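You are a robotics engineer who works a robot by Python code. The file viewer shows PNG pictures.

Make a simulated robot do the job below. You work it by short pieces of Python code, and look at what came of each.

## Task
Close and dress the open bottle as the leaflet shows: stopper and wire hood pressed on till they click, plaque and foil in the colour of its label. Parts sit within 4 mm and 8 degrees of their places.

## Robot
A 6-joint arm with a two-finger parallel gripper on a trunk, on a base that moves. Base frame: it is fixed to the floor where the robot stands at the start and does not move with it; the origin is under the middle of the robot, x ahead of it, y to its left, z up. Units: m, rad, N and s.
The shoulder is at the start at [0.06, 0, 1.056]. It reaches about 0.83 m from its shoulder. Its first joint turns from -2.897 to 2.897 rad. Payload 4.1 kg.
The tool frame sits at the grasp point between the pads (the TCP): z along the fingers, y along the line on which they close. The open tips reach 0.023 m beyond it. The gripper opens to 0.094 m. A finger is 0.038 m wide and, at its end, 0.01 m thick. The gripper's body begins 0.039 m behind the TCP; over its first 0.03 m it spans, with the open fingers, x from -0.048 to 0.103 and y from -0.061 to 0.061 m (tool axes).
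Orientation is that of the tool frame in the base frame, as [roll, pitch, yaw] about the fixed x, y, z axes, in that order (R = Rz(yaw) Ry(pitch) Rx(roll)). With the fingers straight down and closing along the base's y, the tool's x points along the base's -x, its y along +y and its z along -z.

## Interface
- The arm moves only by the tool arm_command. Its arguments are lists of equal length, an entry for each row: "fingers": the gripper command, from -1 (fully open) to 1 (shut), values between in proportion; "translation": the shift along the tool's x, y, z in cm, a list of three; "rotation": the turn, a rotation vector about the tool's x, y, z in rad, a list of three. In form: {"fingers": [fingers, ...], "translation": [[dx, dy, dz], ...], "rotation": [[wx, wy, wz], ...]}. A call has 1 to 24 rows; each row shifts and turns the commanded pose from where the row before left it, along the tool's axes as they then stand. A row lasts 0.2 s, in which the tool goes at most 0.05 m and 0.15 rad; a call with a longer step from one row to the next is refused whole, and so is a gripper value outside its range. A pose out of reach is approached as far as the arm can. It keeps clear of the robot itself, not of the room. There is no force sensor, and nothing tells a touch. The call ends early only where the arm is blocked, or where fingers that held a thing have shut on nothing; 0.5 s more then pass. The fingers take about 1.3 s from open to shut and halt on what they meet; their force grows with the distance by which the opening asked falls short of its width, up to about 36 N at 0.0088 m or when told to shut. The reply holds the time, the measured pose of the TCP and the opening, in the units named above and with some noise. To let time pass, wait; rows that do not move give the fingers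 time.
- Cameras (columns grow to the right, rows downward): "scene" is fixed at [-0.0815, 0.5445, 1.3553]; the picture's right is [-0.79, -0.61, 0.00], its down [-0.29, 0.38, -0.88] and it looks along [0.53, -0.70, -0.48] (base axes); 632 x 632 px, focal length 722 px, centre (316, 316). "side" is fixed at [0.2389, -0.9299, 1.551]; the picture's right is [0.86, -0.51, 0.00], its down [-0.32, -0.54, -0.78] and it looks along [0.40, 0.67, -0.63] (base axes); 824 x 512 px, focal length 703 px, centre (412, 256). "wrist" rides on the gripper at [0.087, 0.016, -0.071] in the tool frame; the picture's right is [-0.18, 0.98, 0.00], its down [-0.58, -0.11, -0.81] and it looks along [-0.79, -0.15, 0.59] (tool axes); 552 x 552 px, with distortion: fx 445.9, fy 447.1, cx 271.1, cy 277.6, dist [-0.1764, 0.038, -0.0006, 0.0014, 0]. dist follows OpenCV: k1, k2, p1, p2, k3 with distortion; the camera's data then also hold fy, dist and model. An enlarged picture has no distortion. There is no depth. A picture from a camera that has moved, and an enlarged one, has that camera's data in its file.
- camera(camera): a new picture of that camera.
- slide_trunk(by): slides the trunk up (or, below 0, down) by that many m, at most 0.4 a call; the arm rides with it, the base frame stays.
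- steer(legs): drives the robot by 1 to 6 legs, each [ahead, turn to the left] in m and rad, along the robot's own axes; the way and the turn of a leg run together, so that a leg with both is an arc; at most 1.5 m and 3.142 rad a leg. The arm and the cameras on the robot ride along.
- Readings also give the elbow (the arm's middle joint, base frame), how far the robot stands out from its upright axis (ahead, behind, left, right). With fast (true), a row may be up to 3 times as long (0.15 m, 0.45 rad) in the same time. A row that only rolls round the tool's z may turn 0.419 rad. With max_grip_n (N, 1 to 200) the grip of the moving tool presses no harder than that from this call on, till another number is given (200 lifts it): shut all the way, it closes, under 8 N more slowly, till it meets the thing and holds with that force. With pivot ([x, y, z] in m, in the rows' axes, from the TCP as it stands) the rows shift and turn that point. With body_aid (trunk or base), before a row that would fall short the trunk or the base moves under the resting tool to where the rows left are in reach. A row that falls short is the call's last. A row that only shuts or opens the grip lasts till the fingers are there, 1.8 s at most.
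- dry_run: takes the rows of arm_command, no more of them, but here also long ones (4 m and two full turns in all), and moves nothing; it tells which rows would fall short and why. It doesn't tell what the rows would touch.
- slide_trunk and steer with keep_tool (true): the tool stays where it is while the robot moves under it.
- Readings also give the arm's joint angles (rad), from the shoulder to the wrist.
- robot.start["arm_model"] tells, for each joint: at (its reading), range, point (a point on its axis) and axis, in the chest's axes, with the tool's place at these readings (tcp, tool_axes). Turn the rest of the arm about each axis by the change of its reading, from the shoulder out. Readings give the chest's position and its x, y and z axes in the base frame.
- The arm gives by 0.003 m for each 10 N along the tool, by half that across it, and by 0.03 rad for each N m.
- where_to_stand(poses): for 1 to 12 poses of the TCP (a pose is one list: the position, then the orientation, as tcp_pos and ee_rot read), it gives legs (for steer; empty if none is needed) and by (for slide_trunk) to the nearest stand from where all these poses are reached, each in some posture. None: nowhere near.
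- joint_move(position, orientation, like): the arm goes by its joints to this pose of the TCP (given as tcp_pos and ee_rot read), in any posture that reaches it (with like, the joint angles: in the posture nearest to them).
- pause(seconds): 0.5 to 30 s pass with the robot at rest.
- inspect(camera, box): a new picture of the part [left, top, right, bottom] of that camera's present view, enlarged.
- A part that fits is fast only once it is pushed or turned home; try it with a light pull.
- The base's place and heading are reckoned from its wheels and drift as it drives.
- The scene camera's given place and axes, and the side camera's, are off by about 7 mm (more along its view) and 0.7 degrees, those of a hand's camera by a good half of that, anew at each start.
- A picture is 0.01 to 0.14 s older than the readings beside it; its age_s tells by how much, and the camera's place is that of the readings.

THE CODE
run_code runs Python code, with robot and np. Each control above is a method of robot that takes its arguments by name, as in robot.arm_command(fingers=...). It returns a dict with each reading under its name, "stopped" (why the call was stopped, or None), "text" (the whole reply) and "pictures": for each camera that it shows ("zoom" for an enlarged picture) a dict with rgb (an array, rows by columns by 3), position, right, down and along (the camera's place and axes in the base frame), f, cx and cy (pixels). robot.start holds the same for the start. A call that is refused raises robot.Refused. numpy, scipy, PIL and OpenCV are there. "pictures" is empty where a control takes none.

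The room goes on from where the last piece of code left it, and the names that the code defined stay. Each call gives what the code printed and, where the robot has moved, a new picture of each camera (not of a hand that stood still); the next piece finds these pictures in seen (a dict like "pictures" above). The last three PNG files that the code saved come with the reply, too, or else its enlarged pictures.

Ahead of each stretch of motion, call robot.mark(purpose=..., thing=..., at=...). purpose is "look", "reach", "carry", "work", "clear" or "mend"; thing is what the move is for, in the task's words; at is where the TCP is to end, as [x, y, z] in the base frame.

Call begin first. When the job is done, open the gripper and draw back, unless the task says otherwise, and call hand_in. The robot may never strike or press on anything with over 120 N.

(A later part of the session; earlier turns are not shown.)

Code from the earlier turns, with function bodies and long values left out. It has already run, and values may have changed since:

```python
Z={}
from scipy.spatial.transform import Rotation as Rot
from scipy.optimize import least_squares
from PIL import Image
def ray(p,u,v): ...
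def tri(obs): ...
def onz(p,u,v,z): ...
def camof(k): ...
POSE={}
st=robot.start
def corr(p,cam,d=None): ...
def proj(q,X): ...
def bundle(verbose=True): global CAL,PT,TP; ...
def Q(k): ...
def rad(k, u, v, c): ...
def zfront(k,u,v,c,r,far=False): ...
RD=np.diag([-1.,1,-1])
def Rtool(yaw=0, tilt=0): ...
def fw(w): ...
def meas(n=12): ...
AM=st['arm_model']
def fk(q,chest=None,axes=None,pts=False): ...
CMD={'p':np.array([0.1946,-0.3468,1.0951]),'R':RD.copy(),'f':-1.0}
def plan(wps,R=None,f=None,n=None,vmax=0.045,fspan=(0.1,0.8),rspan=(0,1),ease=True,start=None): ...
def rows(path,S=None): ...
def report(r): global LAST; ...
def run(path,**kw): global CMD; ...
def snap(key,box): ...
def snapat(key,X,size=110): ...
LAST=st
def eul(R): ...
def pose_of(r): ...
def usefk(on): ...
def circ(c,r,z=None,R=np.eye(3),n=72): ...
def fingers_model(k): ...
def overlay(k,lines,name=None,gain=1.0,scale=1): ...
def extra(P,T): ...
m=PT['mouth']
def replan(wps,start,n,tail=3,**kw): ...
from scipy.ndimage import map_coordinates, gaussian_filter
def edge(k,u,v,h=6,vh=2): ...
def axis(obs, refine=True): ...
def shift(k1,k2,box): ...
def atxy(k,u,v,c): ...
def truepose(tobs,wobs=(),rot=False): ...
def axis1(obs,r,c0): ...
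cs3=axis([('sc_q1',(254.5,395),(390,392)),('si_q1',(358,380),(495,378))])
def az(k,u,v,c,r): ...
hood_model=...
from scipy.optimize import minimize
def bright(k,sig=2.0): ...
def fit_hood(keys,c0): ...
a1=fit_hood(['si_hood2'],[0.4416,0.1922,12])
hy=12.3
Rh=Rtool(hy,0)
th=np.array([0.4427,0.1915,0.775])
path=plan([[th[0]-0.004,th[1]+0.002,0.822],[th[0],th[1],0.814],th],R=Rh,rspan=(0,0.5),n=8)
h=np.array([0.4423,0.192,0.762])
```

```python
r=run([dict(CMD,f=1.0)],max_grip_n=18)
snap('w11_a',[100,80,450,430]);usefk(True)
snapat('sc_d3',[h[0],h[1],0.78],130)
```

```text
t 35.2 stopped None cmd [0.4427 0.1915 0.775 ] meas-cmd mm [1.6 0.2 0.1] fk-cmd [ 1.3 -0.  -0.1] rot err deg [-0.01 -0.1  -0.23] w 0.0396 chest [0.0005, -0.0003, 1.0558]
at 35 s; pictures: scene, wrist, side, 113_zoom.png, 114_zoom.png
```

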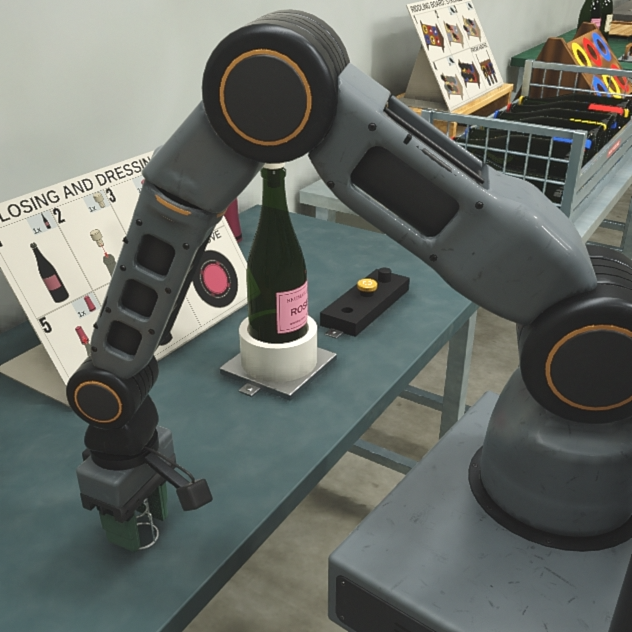

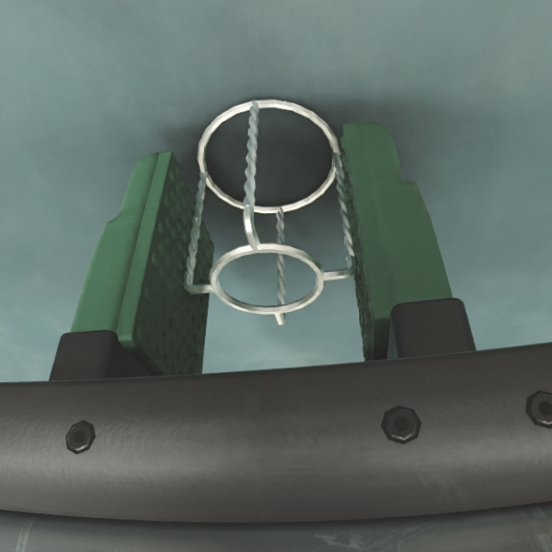

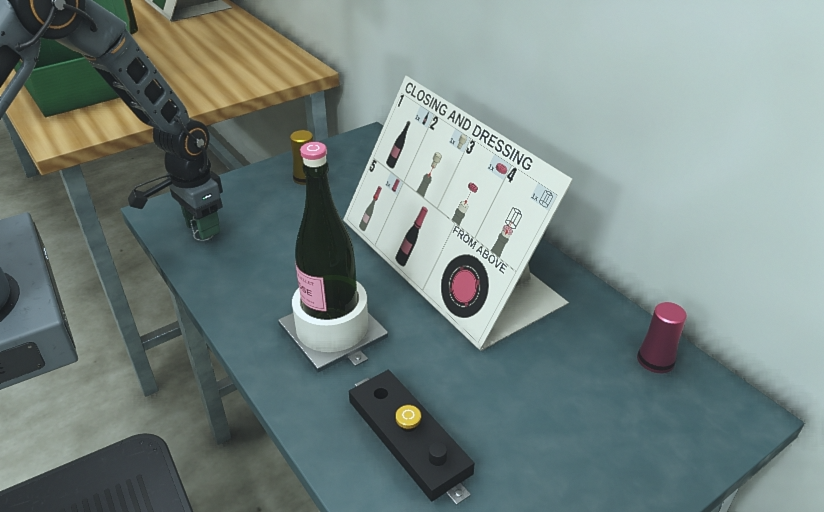

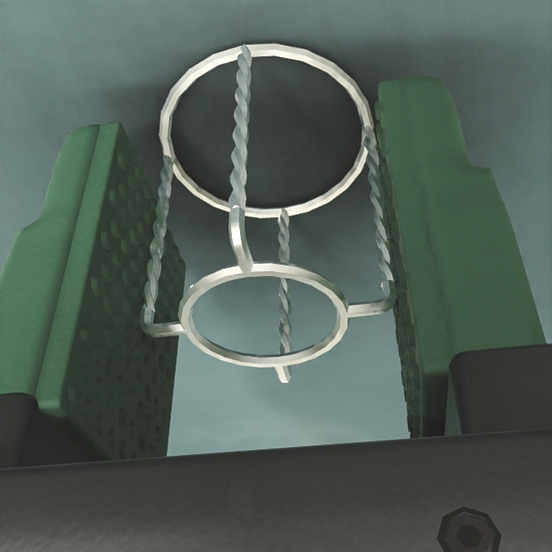

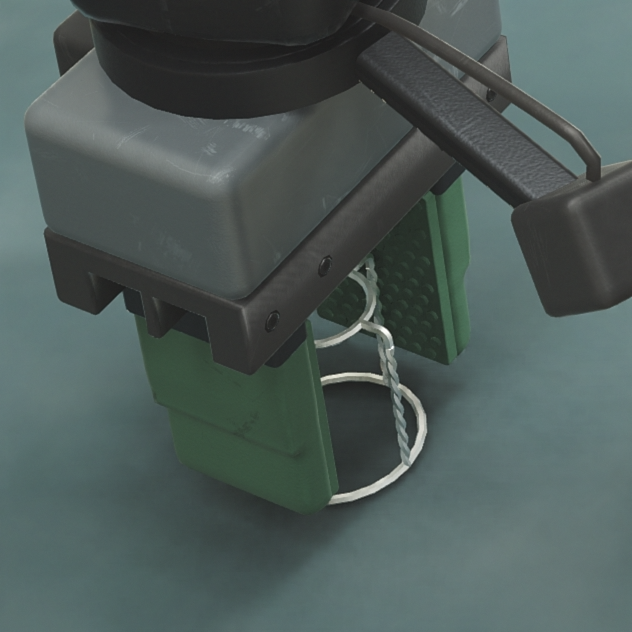

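```python
Rh=Rtool(4.5,0);tq=np.r_[cs3+[0.0003,0],1.1215]
robot.mark(purpose='carry',thing='wire hood',at=[float(x) for x in tq])
p1=[dict(CMD,p=CMD['p']+[0,0,d]) for d in (0.005,0.018,0.042)]
c0=p1[-1]['p']
p2=replan([[c0[0]+0.004,c0[1]-0.015,0.89],[0.495,0.0,1.14],[tq[0],tq[1]+0.008,1.165],tq],p1[-1],15,R=Rh,rspan=(0.1,0.8))
path=p1+p2
print(np.array([e['p'] for e in path]));d=robot.dry_run(**rows(path))['text'];print(d)
if d.startswith('every'):
    r=run(path)
    snapat('sc_e1',[m[0],m[1],1.10],106)
    snapat('si_e1',[m[0],m[1],1.10],86)
    snap('w12_a',[110,0,440,330]);usefk(True)
```

```text
[[ 0.4427  0.1915  0.78  ]
 [ 0.4427  0.1915  0.793 ]
 [ 0.4427  0.1915  0.817 ]
 [ 0.4453  0.1819  0.8585]
 [ 0.4498  0.1654  0.896 ]
 [ 0.4556  0.1439  0.9324]
 [ 0.4619  0.1208  0.9678]
 [ 0.4682  0.0978  1.0014]
 [ 0.475   0.0731  1.0356]
 [ 0.482   0.0475  1.0672]
 [ 0.49    0.0185  1.0974]
 [ 0.4989 -0.0138  1.1238]
 [ 0.5086 -0.0488  1.1434]
 [ 0.5197 -0.0886  1.1537]
 [ 0.531  -0.1296  1.1571]
 [ 0.539  -0.1606  1.1484]
 [ 0.5399 -0.1675  1.1285]
 [ 0.5399 -0.1688  1.1215]]
every row is in reach
t 39.3 stopped None cmd [ 0.5399 -0.1688  1.1215] meas-cmd mm [0.4 0.1 1.1] fk-cmd [ 0.1 -0.1  0.9] rot err deg [-0.09  0.24 -0.18] w 0.0396 chest [0.0005, -0.0004, 1.0558]
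at 39 s; pictures: scene, wrist, side, 118_zoom.png, 119_zoom.png, 120_zoom.png
```

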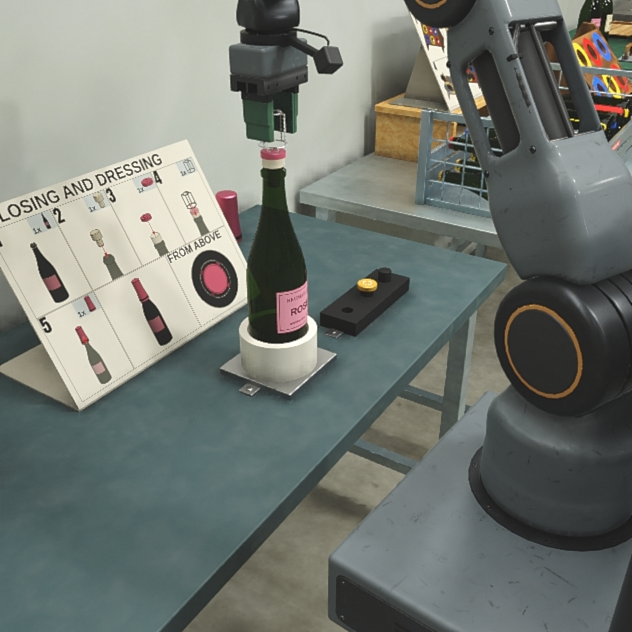

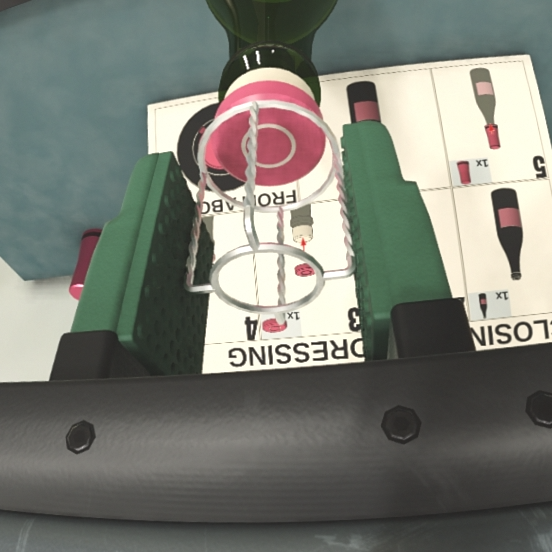

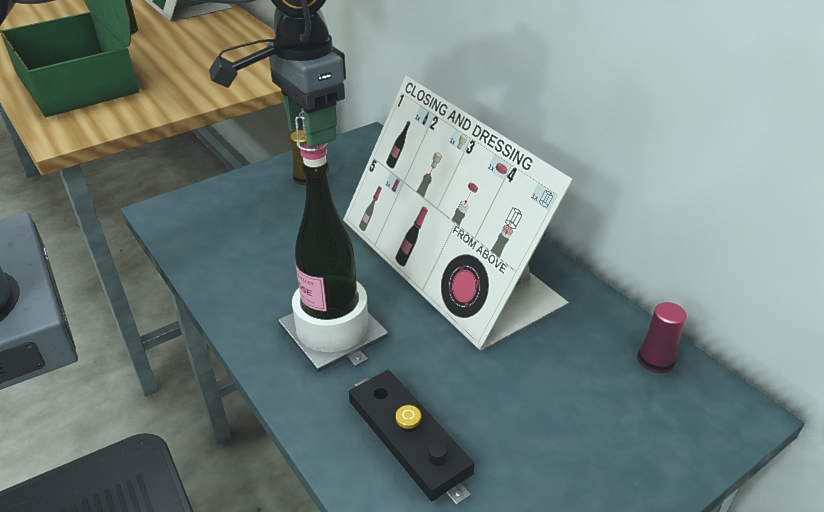

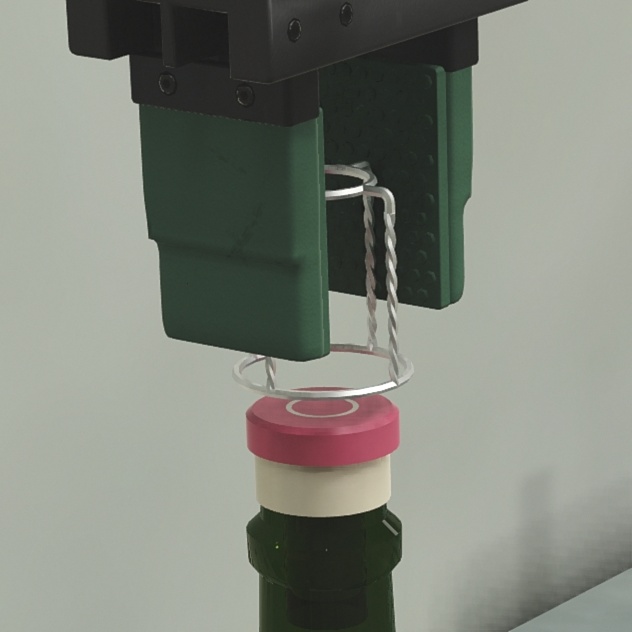

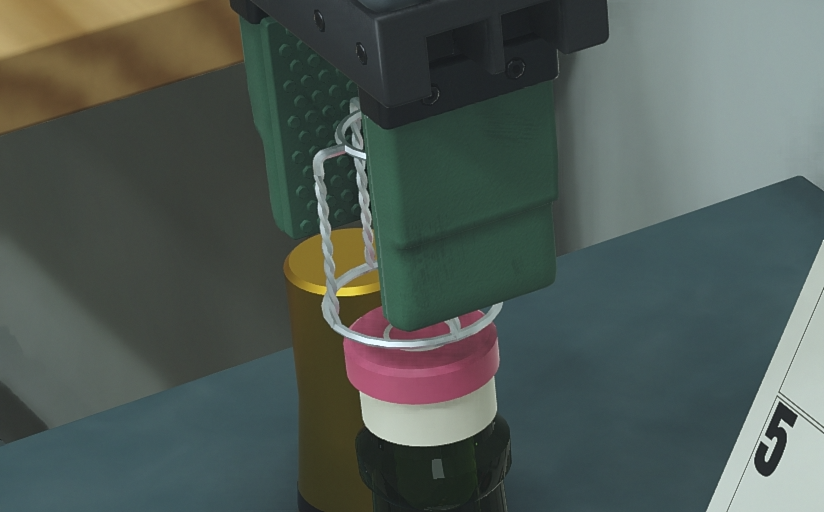

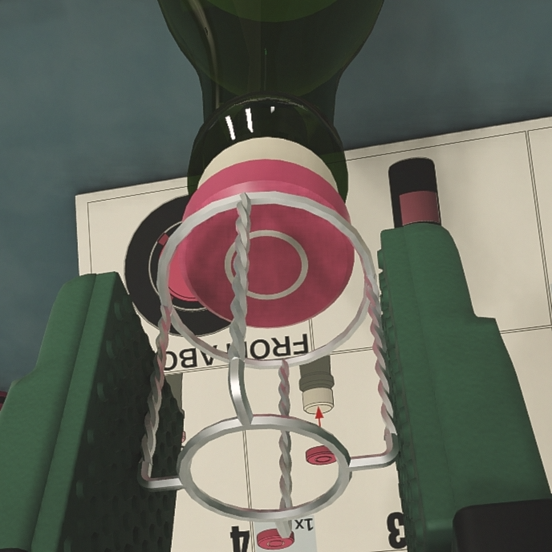

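```python
ch=axis([('sc_e1',(232.5,371),(414.3,369)),('si_e1',(321.7,310),(502.5,303))],refine=False)
cp=axis([('sc_e1',(246.5,430),(399.5,428)),('si_e1',(345,362),(498.5,355))])
cb=axis([('sc_e1',(247.5,540),(402,537)),('si_e1',(357,450),(511,440))])
print((ch-cp)*1000,(ch-cb)*1000)
print('ring z',zfront('sc_e1',324,395.5,ch,0.019),zfront('si_e1',410,344.5,ch,0.019))
print('wrist plaque ring',rad('w12_a',224.5,265,cp),rad('w12_a',308,265,cp),'hood',rad('w12_a',158,275,cp),rad('w12_a',377,280,cp))
zr=zfront('sc_e1',324,395.5,ch,0.019)
for k in ('sc_e1','si_e1'): overlay(k,hood_model(cp,zr,4.5),scale=2)
```

```text
[ 538.27 -168.45] res [0. 0.] [('sc_e1', np.float64(232.5), np.float64(414.3), (19.9, 1.0889)), ('si_e1', np.float64(321.7), np.float64(502.5), (19.7, 1.0886))]
    [ 539.17 -168.77] res [-0.  0.] [('sc_e1', np.float64(246.8), np.float64(399.3), (16.8, 1.0753)), ('si_e1', np.float64(345.4), np.float64(498.9), (16.9, 1.0748))]
    [ 539.57 -168.61] res [0. 0.] [('sc_e1', np.float64(247.0), np.float64(402.0), (17.3, 1.0502)), ('si_e1', np.float64(356.1), np.float64(509.6), (17.2, 1.0519))]
[-0.8966  0.3187] [-1.2955  0.1632]
ring z 1.0885 1.0888
wrist plaque ring (8.2, 1.0823) (7.7, 1.0818) hood (20.0, 1.0908) (19.9, 1.0913)
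at 39 s; pictures: ov_sc_e1.png, ov_si_e1.png
```

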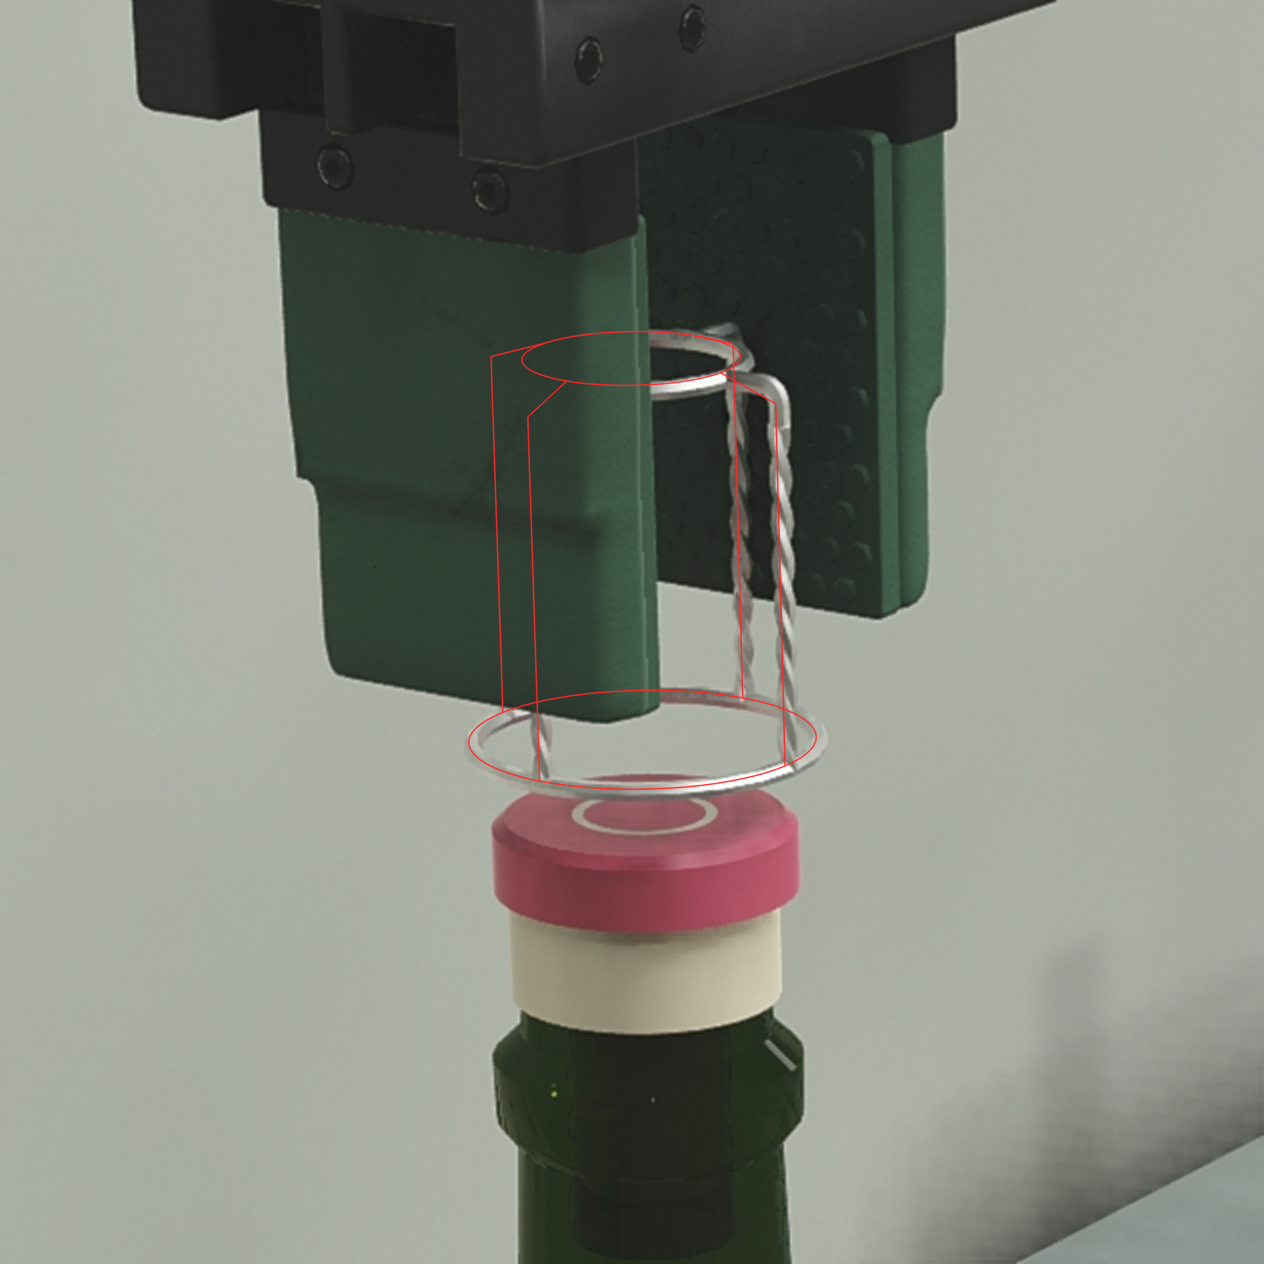

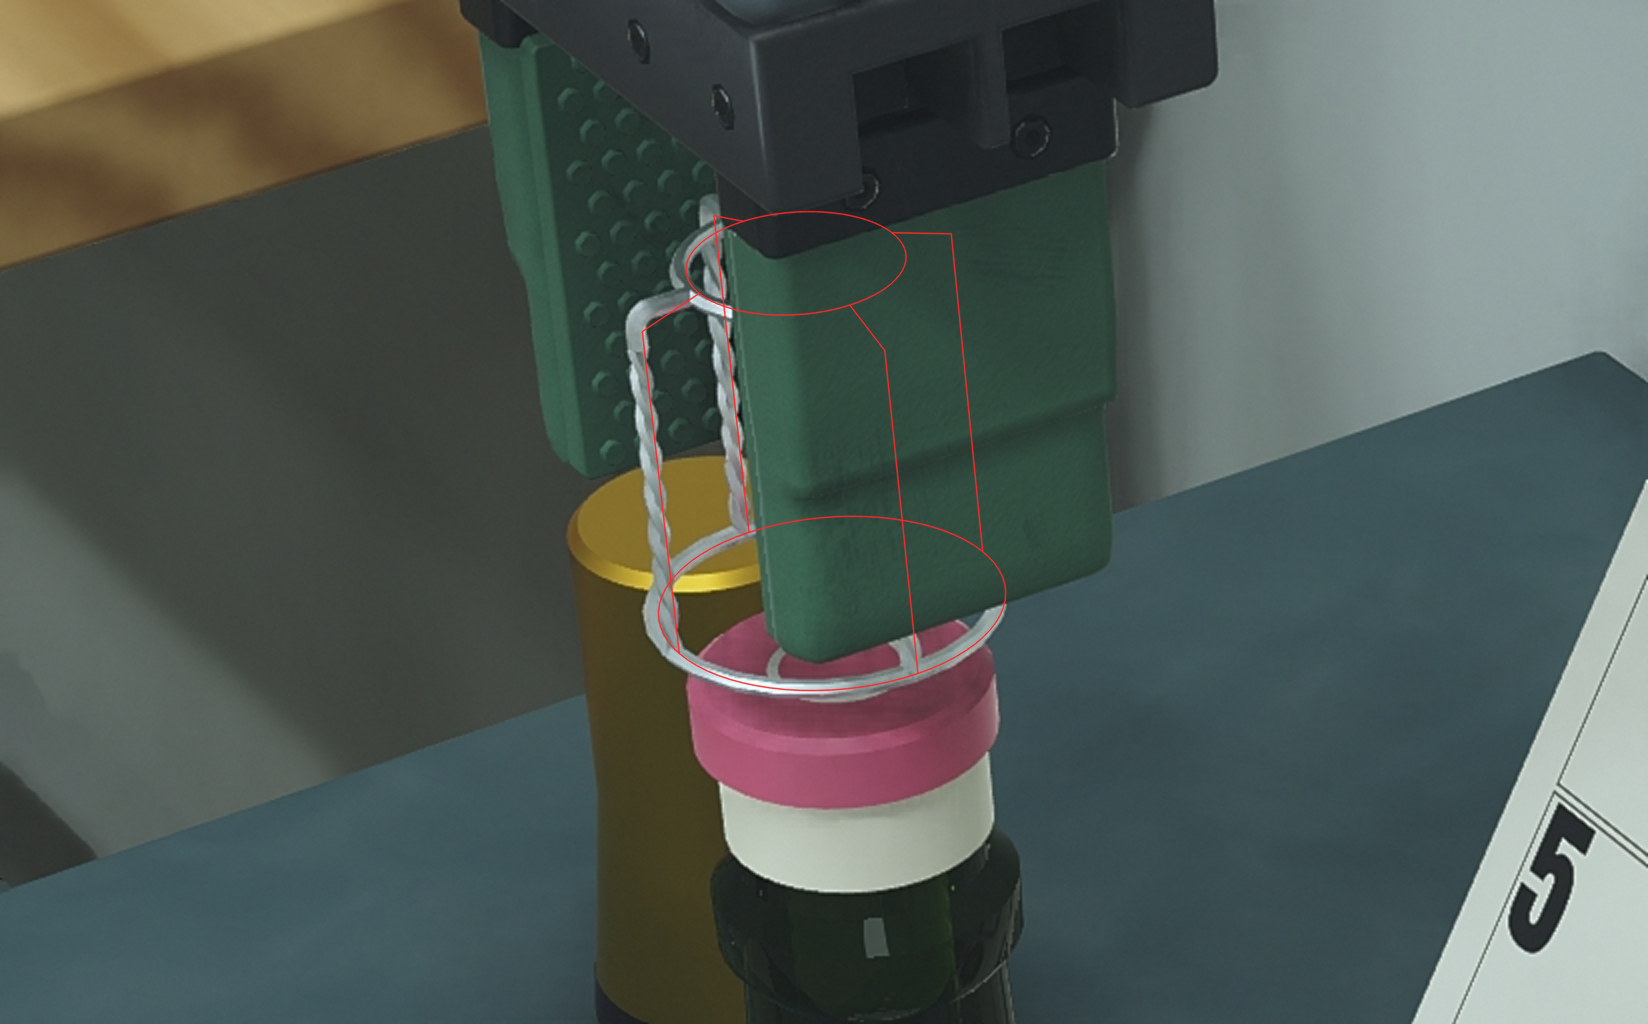

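```python
xy=CMD['p'][:2]+[0.0011,-0.00025]
robot.mark(purpose='work',thing='wire hood',at=[float(xy[0]),float(xy[1]),1.073])
r=run([dict(CMD,p=np.r_[xy,z]) for z in (1.1195,1.1165,1.113,1.109,1.104,1.098,1.092,1.087,1.082,1.078,1.075,1.0725,1.0705)])
snapat('sc_e2',[m[0],m[1],1.075],106)
snapat('si_e2',[m[0],m[1],1.075],86)
snap('w13_a',[110,20,440,350]);usefk(True)
```

```text
t 42.3 stopped None cmd [ 0.541  -0.1691  1.0705] meas-cmd mm [0.5 0.2 4.2] fk-cmd [ 0.2 -0.   4. ] rot err deg [-0.14 -0.07 -0.17] w 0.0396 chest [0.0001, -0.0002, 1.0559]
at 42 s; pictures: scene, wrist, side, 123_zoom.png, 124_zoom.png, 125_zoom.png
```

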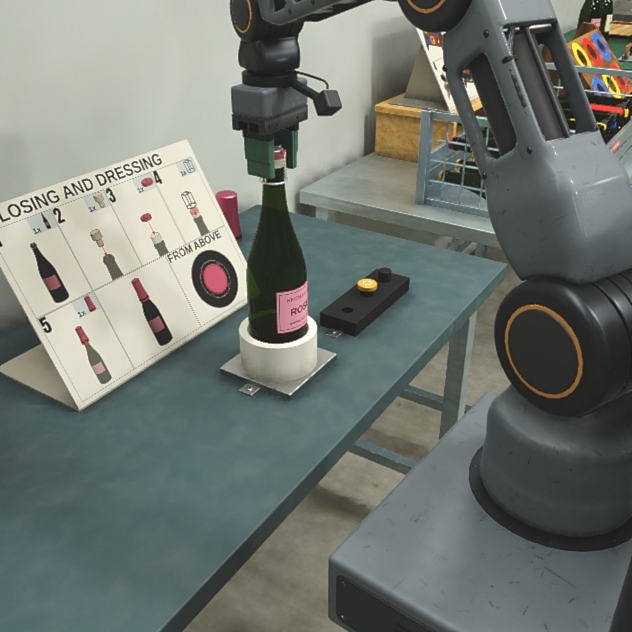

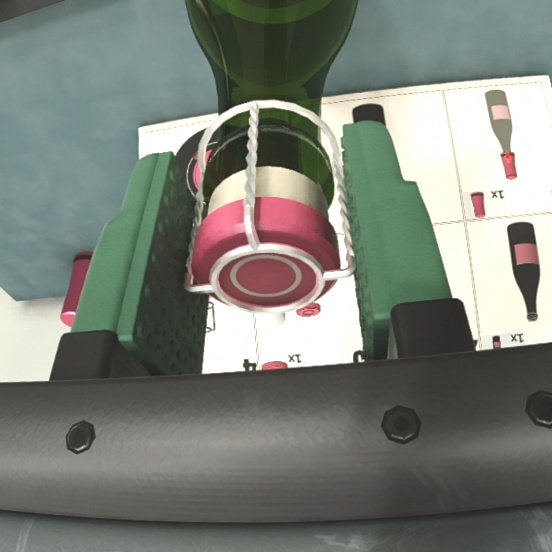

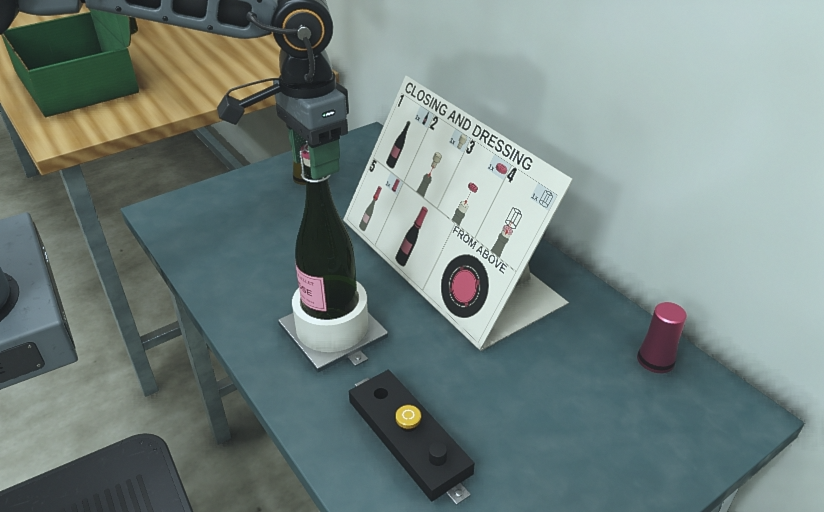

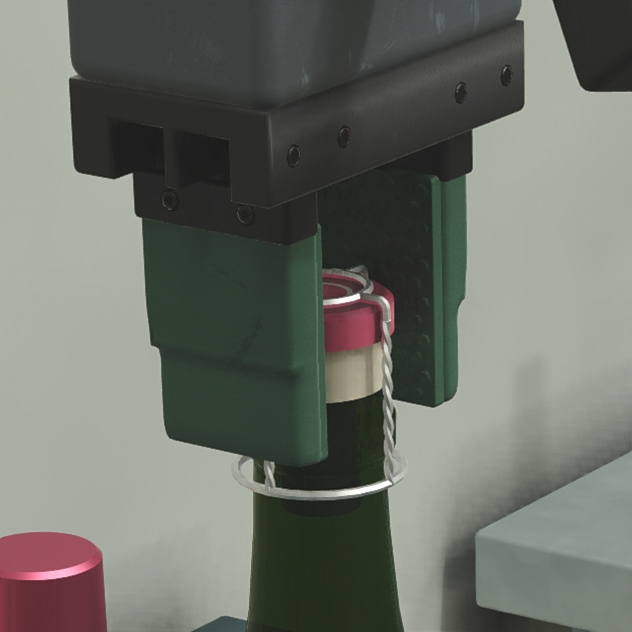

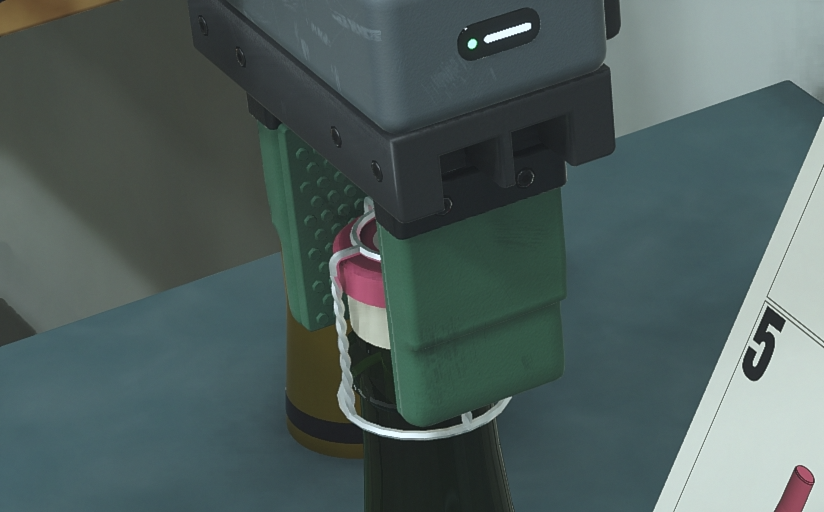

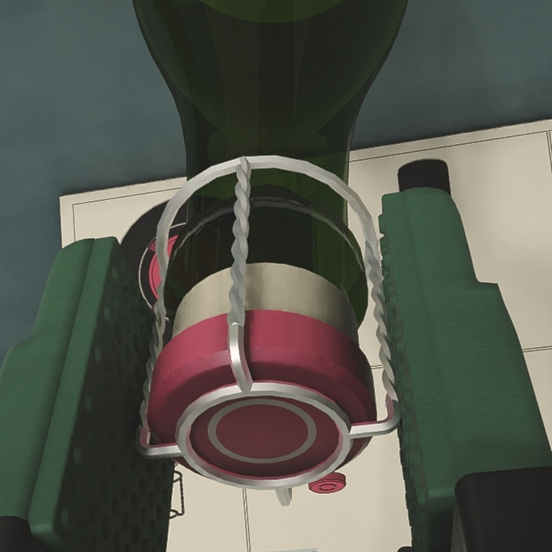

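```python
print('ring z',zfront('sc_e2',320,496,cb,0.019),zfront('si_e2',425,435,cb,0.019))
robot.mark(purpose='work',thing='wire hood',at=[float(xy[0]),float(xy[1]),1.0737])
r=run([dict(CMD,p=np.r_[xy,z]) for z in (1.068,1.0658)])
snapat('sc_e3',[m[0],m[1],1.075],106)
r=run([dict(CMD,p=np.r_[xy,z]) for z in (1.069,1.073,1.075,1.076)])
snapat('sc_e4',[m[0],m[1],1.075],106)
for k in ('sc_e3','sc_e4'):
    print('gripper',shift('sc_e2',k,(60,60,300,240)),'hood',shift('sc_e2',k,(280,480,360,505)),'plaque',shift('sc_e2',k,(328,320,378,410)))
```

```text
ring z 1.0404 1.0407
t 43.0 stopped None cmd [ 0.541  -0.1691  1.0658] meas-cmd mm [1.6 1.1 7. ] fk-cmd [1.3 0.9 6.8] rot err deg [-0.14 -0.4  -0.09] w 0.0399 chest [0.001, 0.0004, 1.0563]
t 43.9 stopped None cmd [ 0.541  -0.1691  1.076 ] meas-cmd mm [-0.5 -0.3 -2.7] fk-cmd [-0.8 -0.5 -2.9] rot err deg [-0.06 -0.16 -0.2 ] w 0.0395 chest [0.0004, -0.0005, 1.0554]
gripper (2, 7, 0.994) hood (1, 0, 0.997) plaque (0, 0, 0.996)
gripper (4, 8, 0.998) hood (0, 0, 0.977) plaque (1, 0, 0.991)
at 44 s; pictures: scene, wrist, side, 128_zoom.png, 130_zoom.png
```

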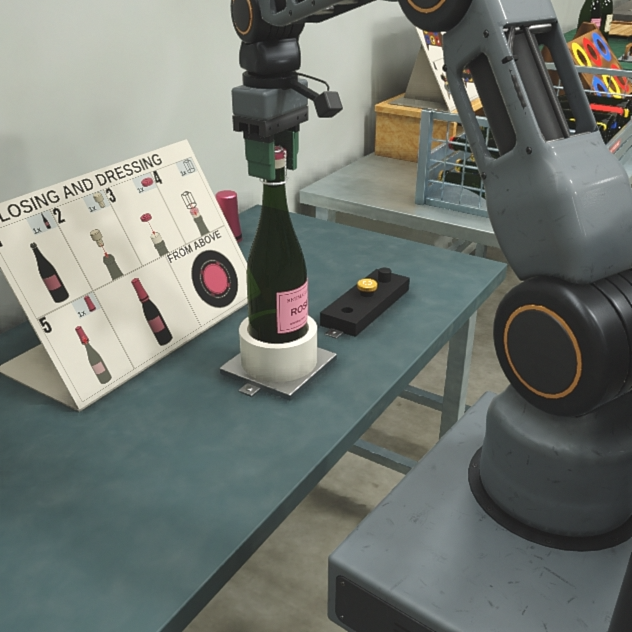

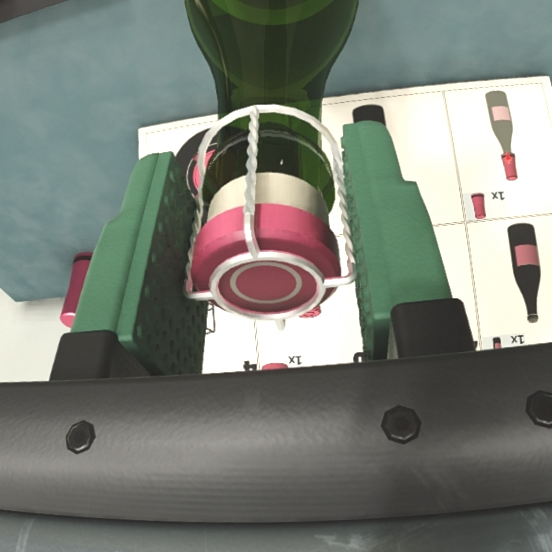

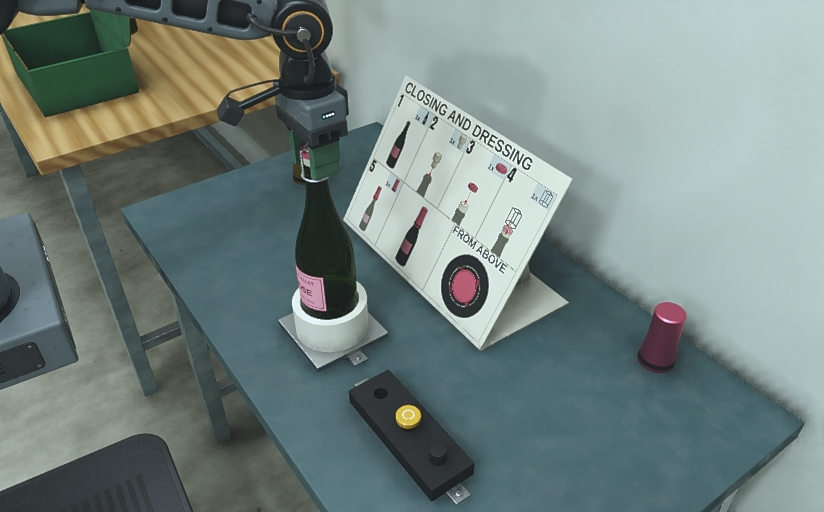

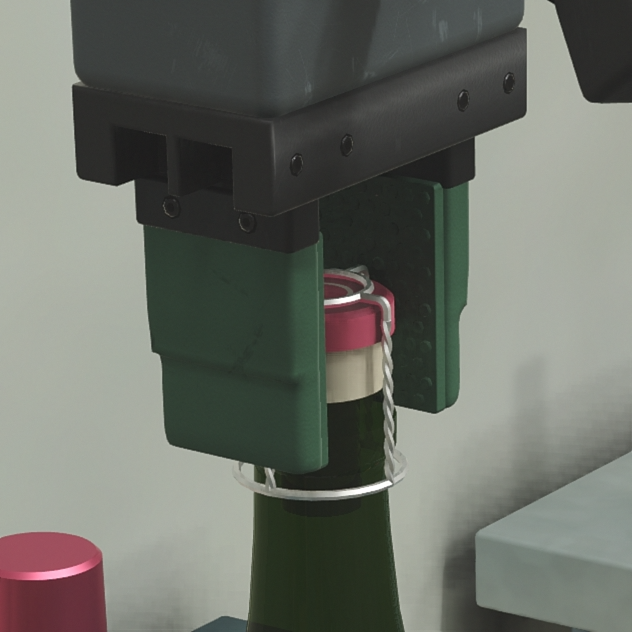

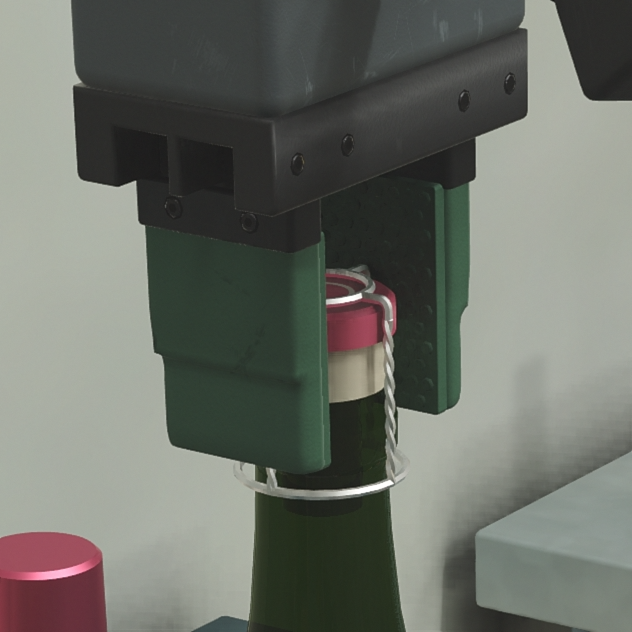

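```python
robot.mark(purpose='clear',thing='wire hood',at=[float(xy[0]),float(xy[1]),1.14])
fo=fw(0.07)
p0=[dict(CMD,p=np.r_[xy,1.073])];p0+=[dict(p0[-1],f=fo)]
p0+=[dict(p0[-1],p=np.r_[xy,z]) for z in (1.080,1.097,1.118,1.134,1.14)]
r=run(p0)
print('deck bottom',atxy('si_body',196,428,[0.18,-0.106]))
W0=corr(st['pictures']['wrist'],'wrist')
print('right leg',onz(W0,162,2,0),onz(W0,58,9,0))
print('leg',axis([('sc_body',(270,240),(312,225))],refine=False) if False else '')
def planeint(a,b):
    (o1,d1),(o2,d2)=a,b;t=np.linalg.solve(np.array([d1[:2],-d2[:2]]).T,(o2-o1)[:2]);return (o1+t[0]*d1)
print('right leg',planeint(ray(Q('sc_body'),298,170),ray(W0,125,80)))
snap('sc_right',[380,40,632,292]);snapat('sc_e5',[m[0],m[1],1.06],106);snap('si_foil2',[593,292,731,378]);print(shift('si_foil','si_foil2',(250,50,580,490)))
```

```text
t 46.1 stopped None cmd [ 0.541  -0.1691  1.14  ] meas-cmd mm [-1.  -0.8  0.4] fk-cmd [-1.3 -1.   0.2] rot err deg [ 0.01  0.02 -0.21] w 0.0697 chest [-0.0001, -0.0004, 1.0557]
deck bottom (2.2, 0.8141)
right leg [ 0.4819 -0.6805  0.    ] [ 0.4277 -0.9529  0.    ]
leg 
right leg [ 0.4643 -0.6649  0.4508]
(0, 0, 0.999)
at 46 s; pictures: scene, wrist, side, 133_zoom.png, 134_zoom.png, 135_zoom.png
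```

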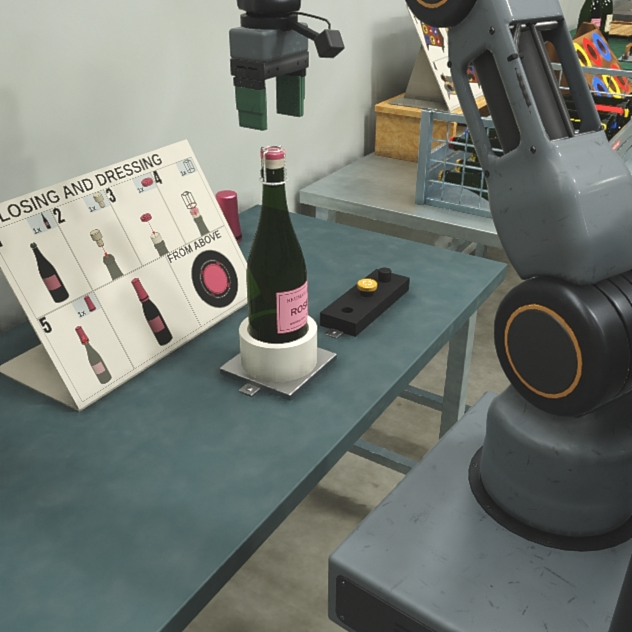

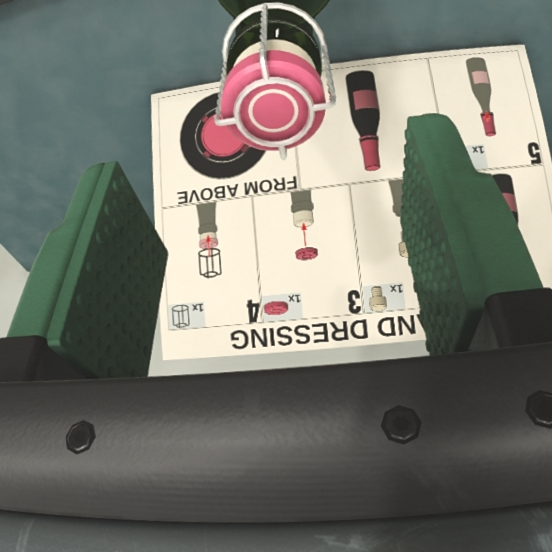

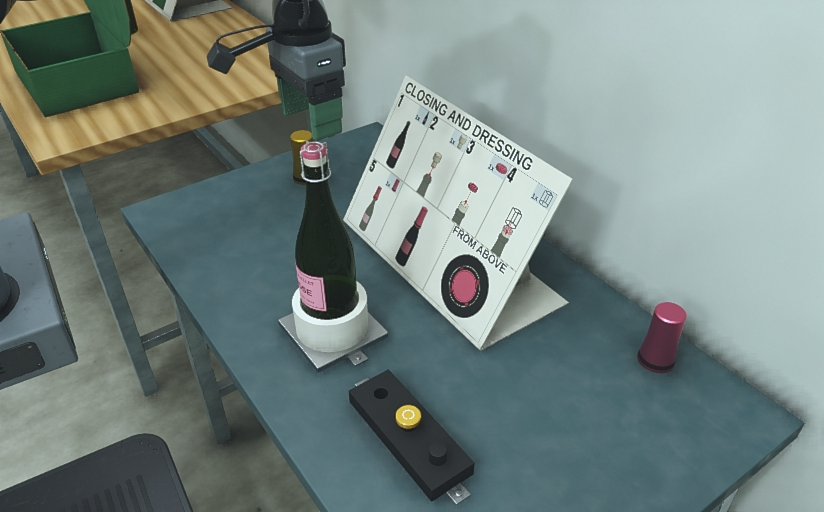

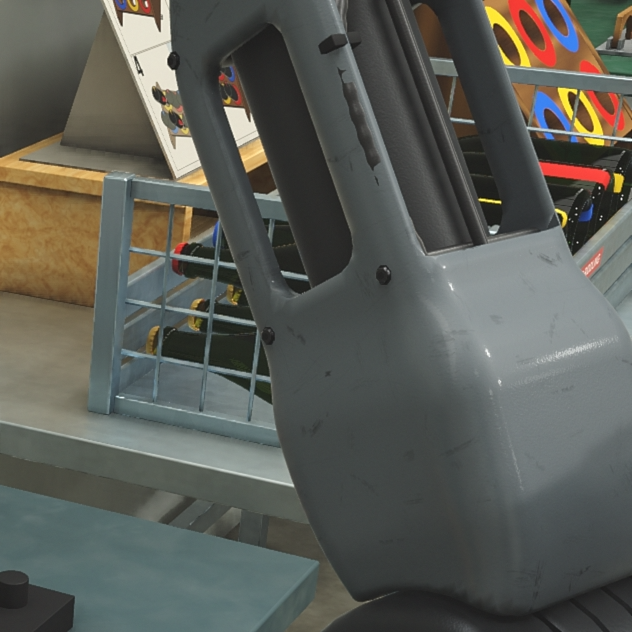

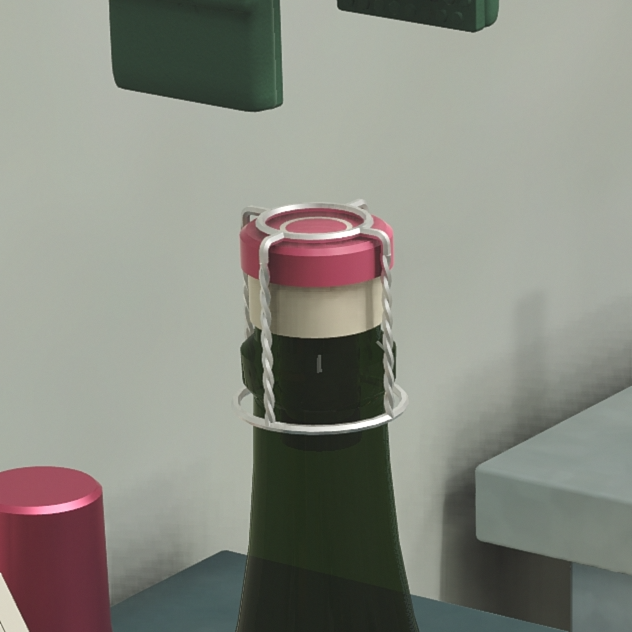

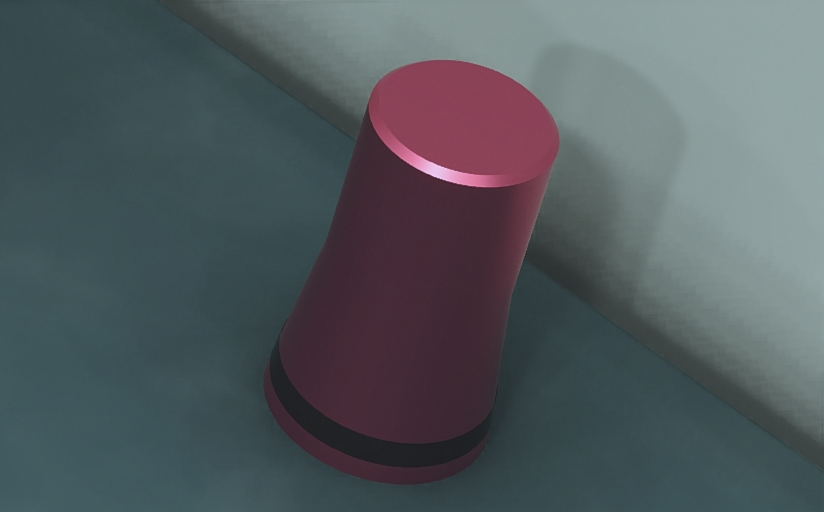

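```python
lo=np.array([r_[0] for r_ in AM['range']]);hi=np.array([r_[1] for r_ in AM['range']]);idx=[0,1,3,4,5,6]
def ik(p,R,base,q0):
    x,y,th=base;ax=Rot.from_euler('z',th).as_matrix().T;ch_=[x,y,1.0556]
    def full(v): q=np.zeros(7);q[idx]=v;return q
    def res(v):
        pp,RR=fk(full(v),ch_,ax);return np.r_[pp-p,0.3*Rot.from_matrix(RR@R.T).as_rotvec()]
    s_=least_squares(res,np.clip(np.array(q0)[idx],lo[idx]+1e-3,hi[idx]-1e-3),bounds=(lo[idx],hi[idx]))
    q=full(s_.x);return q,np.linalg.norm(s_.fun),fk(q,ch_,ax,pts=True)
f_=PT['foil'];TH=np.radians(-60);D=0.41
q=LAST['joint angles']
for b in [(0,0,TH/2),(0,0,TH)]+[(d*np.cos(TH),d*np.sin(TH),TH) for d in (0.14,0.28,D)]:
    q,e,J=ik(CMD['p'],CMD['R'],b,q);print(np.round(b,2),np.round(q,2),round(e,4),np.round(J[3],2))
sh=(D+0.06)*np.array([np.cos(TH),np.sin(TH)])
def radyaw(p): return np.degrees(np.arctan2(p[1]-sh[1],p[0]-sh[0]))
for p,t in [([0.7,-0.35,1.1],15),([f_[0]-0.06,f_[1],0.93],30),([f_[0],f_[1],0.826],30),([f_[0],f_[1],0.87],30),([0.8,-0.46,1.05],30),([0.65,-0.35,1.2],30),([m[0],m[1],1.2],30),([m[0],m[1],1.13],30),([m[0],m[1],1.068],30)]:
    q,e,J=ik(np.array(p),Rtool(radyaw(p),t),b,q);print(np.round(p,3),round(radyaw(p)),np.round(q,2),round(e,4),np.round(J[3],2),np.round(J[5],2))
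```

```text
[ 0.    0.   -0.52] [-0.25  0.46  0.    1.23 -0.    1.45 -0.36] 0.0 [ 0.22 -0.08  1.32]
[ 0.    0.   -1.05] [-0.82  0.52  0.    1.14 -0.    1.49 -0.3 ] 0.0 [ 0.21 -0.09  1.31]
[ 0.07 -0.12 -1.05] [-1.06  0.22  0.    1.56 -0.    1.36 -0.07] 0.0 [ 0.2  -0.17  1.35]
[ 0.14 -0.24 -1.05] [-1.37  0.06  0.    1.76 -0.    1.32  0.25] 0.0 [ 0.22 -0.28  1.36]
[ 0.21 -0.36 -1.05] [-1.71  0.05  0.    1.77 -0.    1.32  0.58] 0.0 [ 0.28 -0.37  1.37]
[ 0.7  -0.35  1.1 ] 7 [-1.17  0.19  0.    1.74 -0.    0.95 -0.  ] 0.0 [ 0.33 -0.4   1.36] [ 0.65 -0.36  1.27]
[ 0.881 -0.484  0.93 ] -7 [-0.93  0.85  0.    1.29 -0.    0.48 -0.  ] 0.0 [ 0.49 -0.44  1.23] [ 0.79 -0.47  1.08]
[ 0.941 -0.484  0.826] -6 [-0.94  1.28  0.    0.8  -0.    0.54 -0.  ] 0.0 [ 0.54 -0.44  1.11] [ 0.85 -0.47  0.98]
[ 0.941 -0.484  0.87 ] -6 [-0.94  1.19  0.    0.84 -0.    0.59 -0.  ] 0.0 [ 0.54 -0.44  1.14] [ 0.85 -0.47  1.02]
[ 0.8  -0.46  1.05] -5 [-0.95  0.43  0.    1.62 -0.    0.57 -0.  ] 0.0 [ 0.4  -0.42  1.32] [ 0.71 -0.45  1.2 ]
[ 0.65 -0.35  1.2 ] 8 [-1.18 -0.14  0.    1.87 -0.    0.89 -0.  ] 0.0 [ 0.23 -0.41  1.37] [ 0.56 -0.36  1.35]
[ 0.54  -0.168  1.2  ] 38 [-1.71 -0.24  0.    1.96 -0.    0.9  -0.  ] 0.0 [ 0.2  -0.43  1.37] [ 0.47 -0.22  1.35]
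[ 0.54  -0.168  1.13 ] 38 [-1.71 -0.21  0.    2.14 -0.    0.69 -0.  ] 0.0 [ 0.21 -0.43  1.37] [ 0.47 -0.22  1.28]
[ 0.54  -0.168  1.068] 38 [-1.71 -0.13  0.    2.27  0.    0.49 -0.  ] 0.0 [ 0.23 -0.41  1.37] [ 0.47 -0.22  1.22]
at 46 s; pictures: none, as the robot has not moved
```

```python
robot.mark(purpose='reach',thing='pink foil',at=[float(f_[0]),float(f_[1]),0.826])
r=robot.steer(legs=[[0.0,float(TH)],[D,0.0]],keep_tool=True)
print(r['text']);report(r)
snapat('sc_k1',CMD['p']+[0,0,0.01],120);snapat('si_k1',CMD['p']+[0,0,0.02],110)
```

```text
time: 63.3
tcp_pos: [0.5383, -0.1656, 1.1407]
ee_rot: [-3.139, 0.002, -3.077]
gripper_width: 0.0697
joint angles: [-1.723, 0.072, 0.0, 1.747, -0.003, 1.323, 0.586]
elbow: [0.2719, -0.3672, 1.3632]
trunk travel left (down, up): [-0.486, 0.104]
robot x, y, heading: [0.1943, -0.3528, -1.073]
stands out: [0.255, 0.255, 0.44, 0.268]
chest position: [0.1951, -0.35, 1.0554]
chest axes: [[0.4764, -0.8792, 0.0], [0.8792, 0.4764, -0.0001], [0.0001, 0.0, 1.0]]
t 63.3 stopped None cmd [ 0.541  -0.1691  1.14  ] meas-cmd mm [-2.9  4.1 -0.2] fk-cmd [-3.2  3.9 -0.4] rot err deg [-0.15 -0.07 -0.86] w 0.0697 chest [0.1951, -0.35, 1.0554]
at 63 s; pictures: scene, wrist, side, 138_zoom.png, 139_zoom.png
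```

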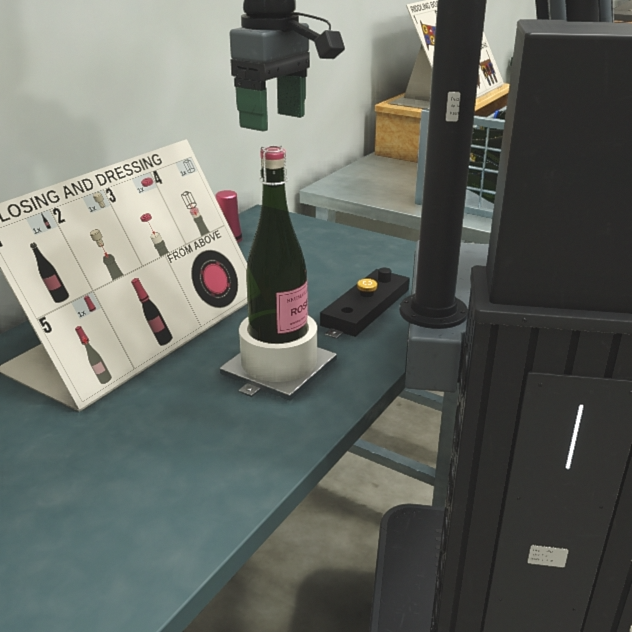

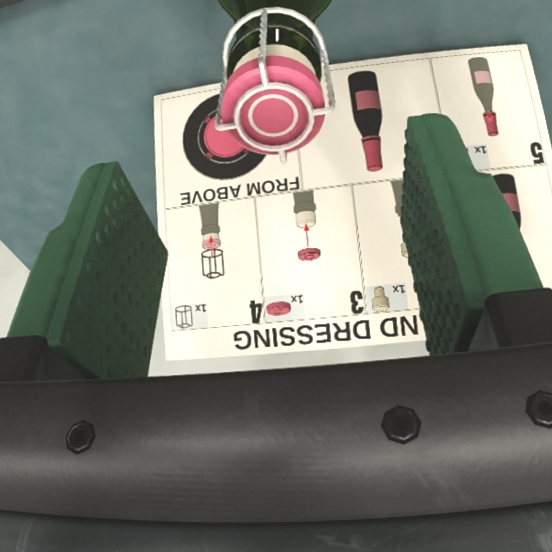

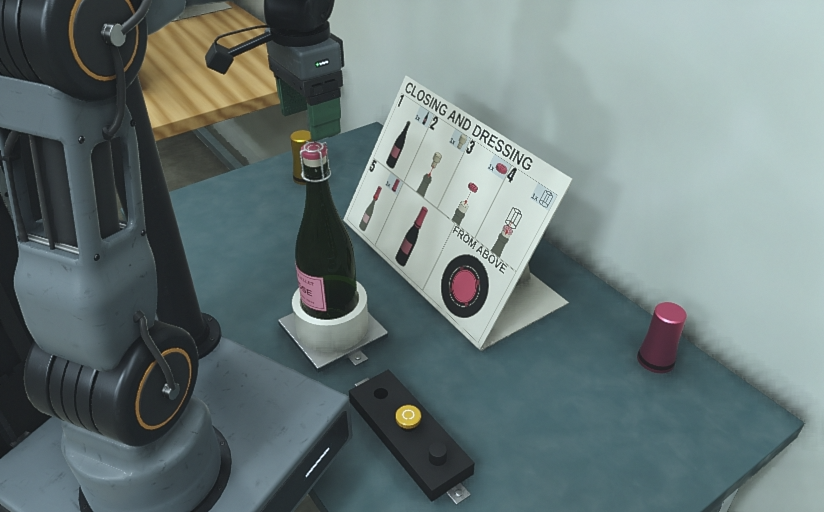

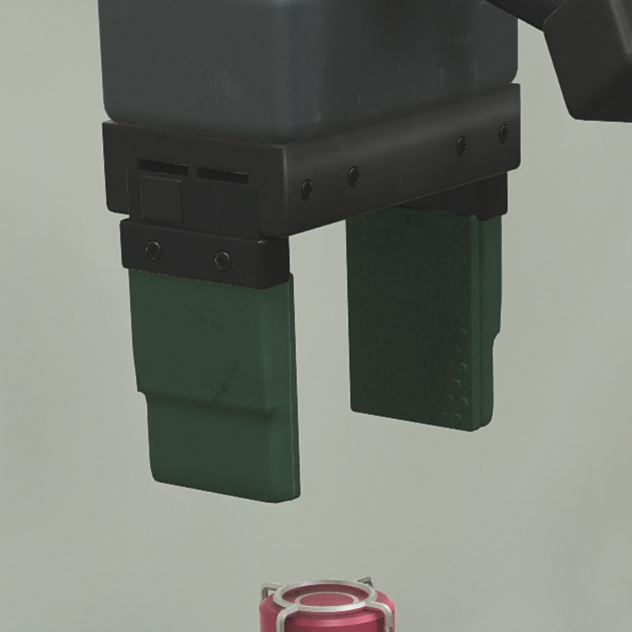

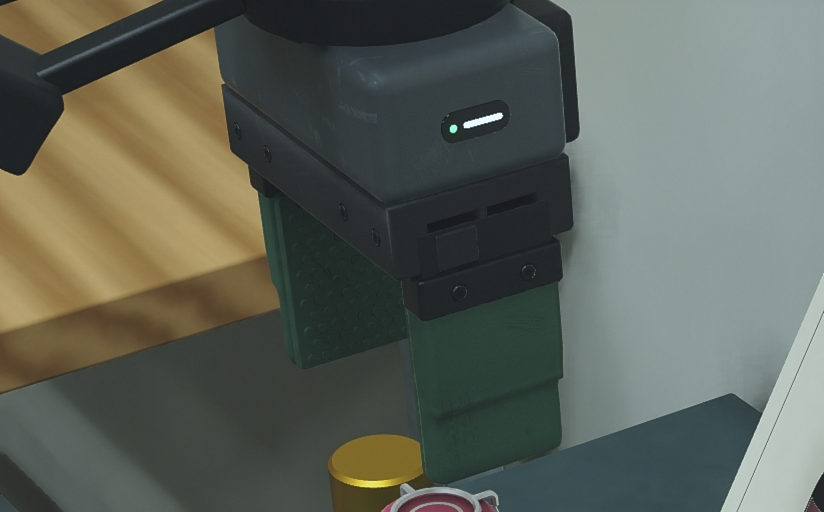

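```python
Z['w14_raw']=seen['wrist'];POSE['w14_raw']=pose_of(LAST)
snap('w14_a',[140,85,260,205])
tob=[('b+','sc_k1',307,189),('a+','sc_k1',354,176),('a-','sc_k1',461.5,145.5),('b-','sc_k1',504,133.5),('f++','sc_k1',222.5,260),('f-+','sc_k1',153,250),('led','si_k1',453.3,128.7),('f--','si_k1',528.5,272),('f+-','si_k1',460,292.5),('b+','si_k1',237.5,130.5),('a+','si_k1',266.5,153.5),('a-','si_k1',343,212),('b-','si_k1',376,237.5)]
tt,RR=truepose(tob,rot=True)
print(tt,np.degrees(Rot.from_matrix(RR@RD.T).as_rotvec()))
print(rad('si_k1',0,0,cs3))
```

```text
true-read mm [ 0.77 -4.5  -0.16] deg [-0.01 -0.17  0.26] true-cmd [-2.09 -0.39 -0.4 ] max res 0.8
[ 0.5389 -0.1695  1.1396] [-0.1624 -0.2333  3.8955]
(93.2, 1.2411)
at 63 s; pictures: 141_zoom.png
```

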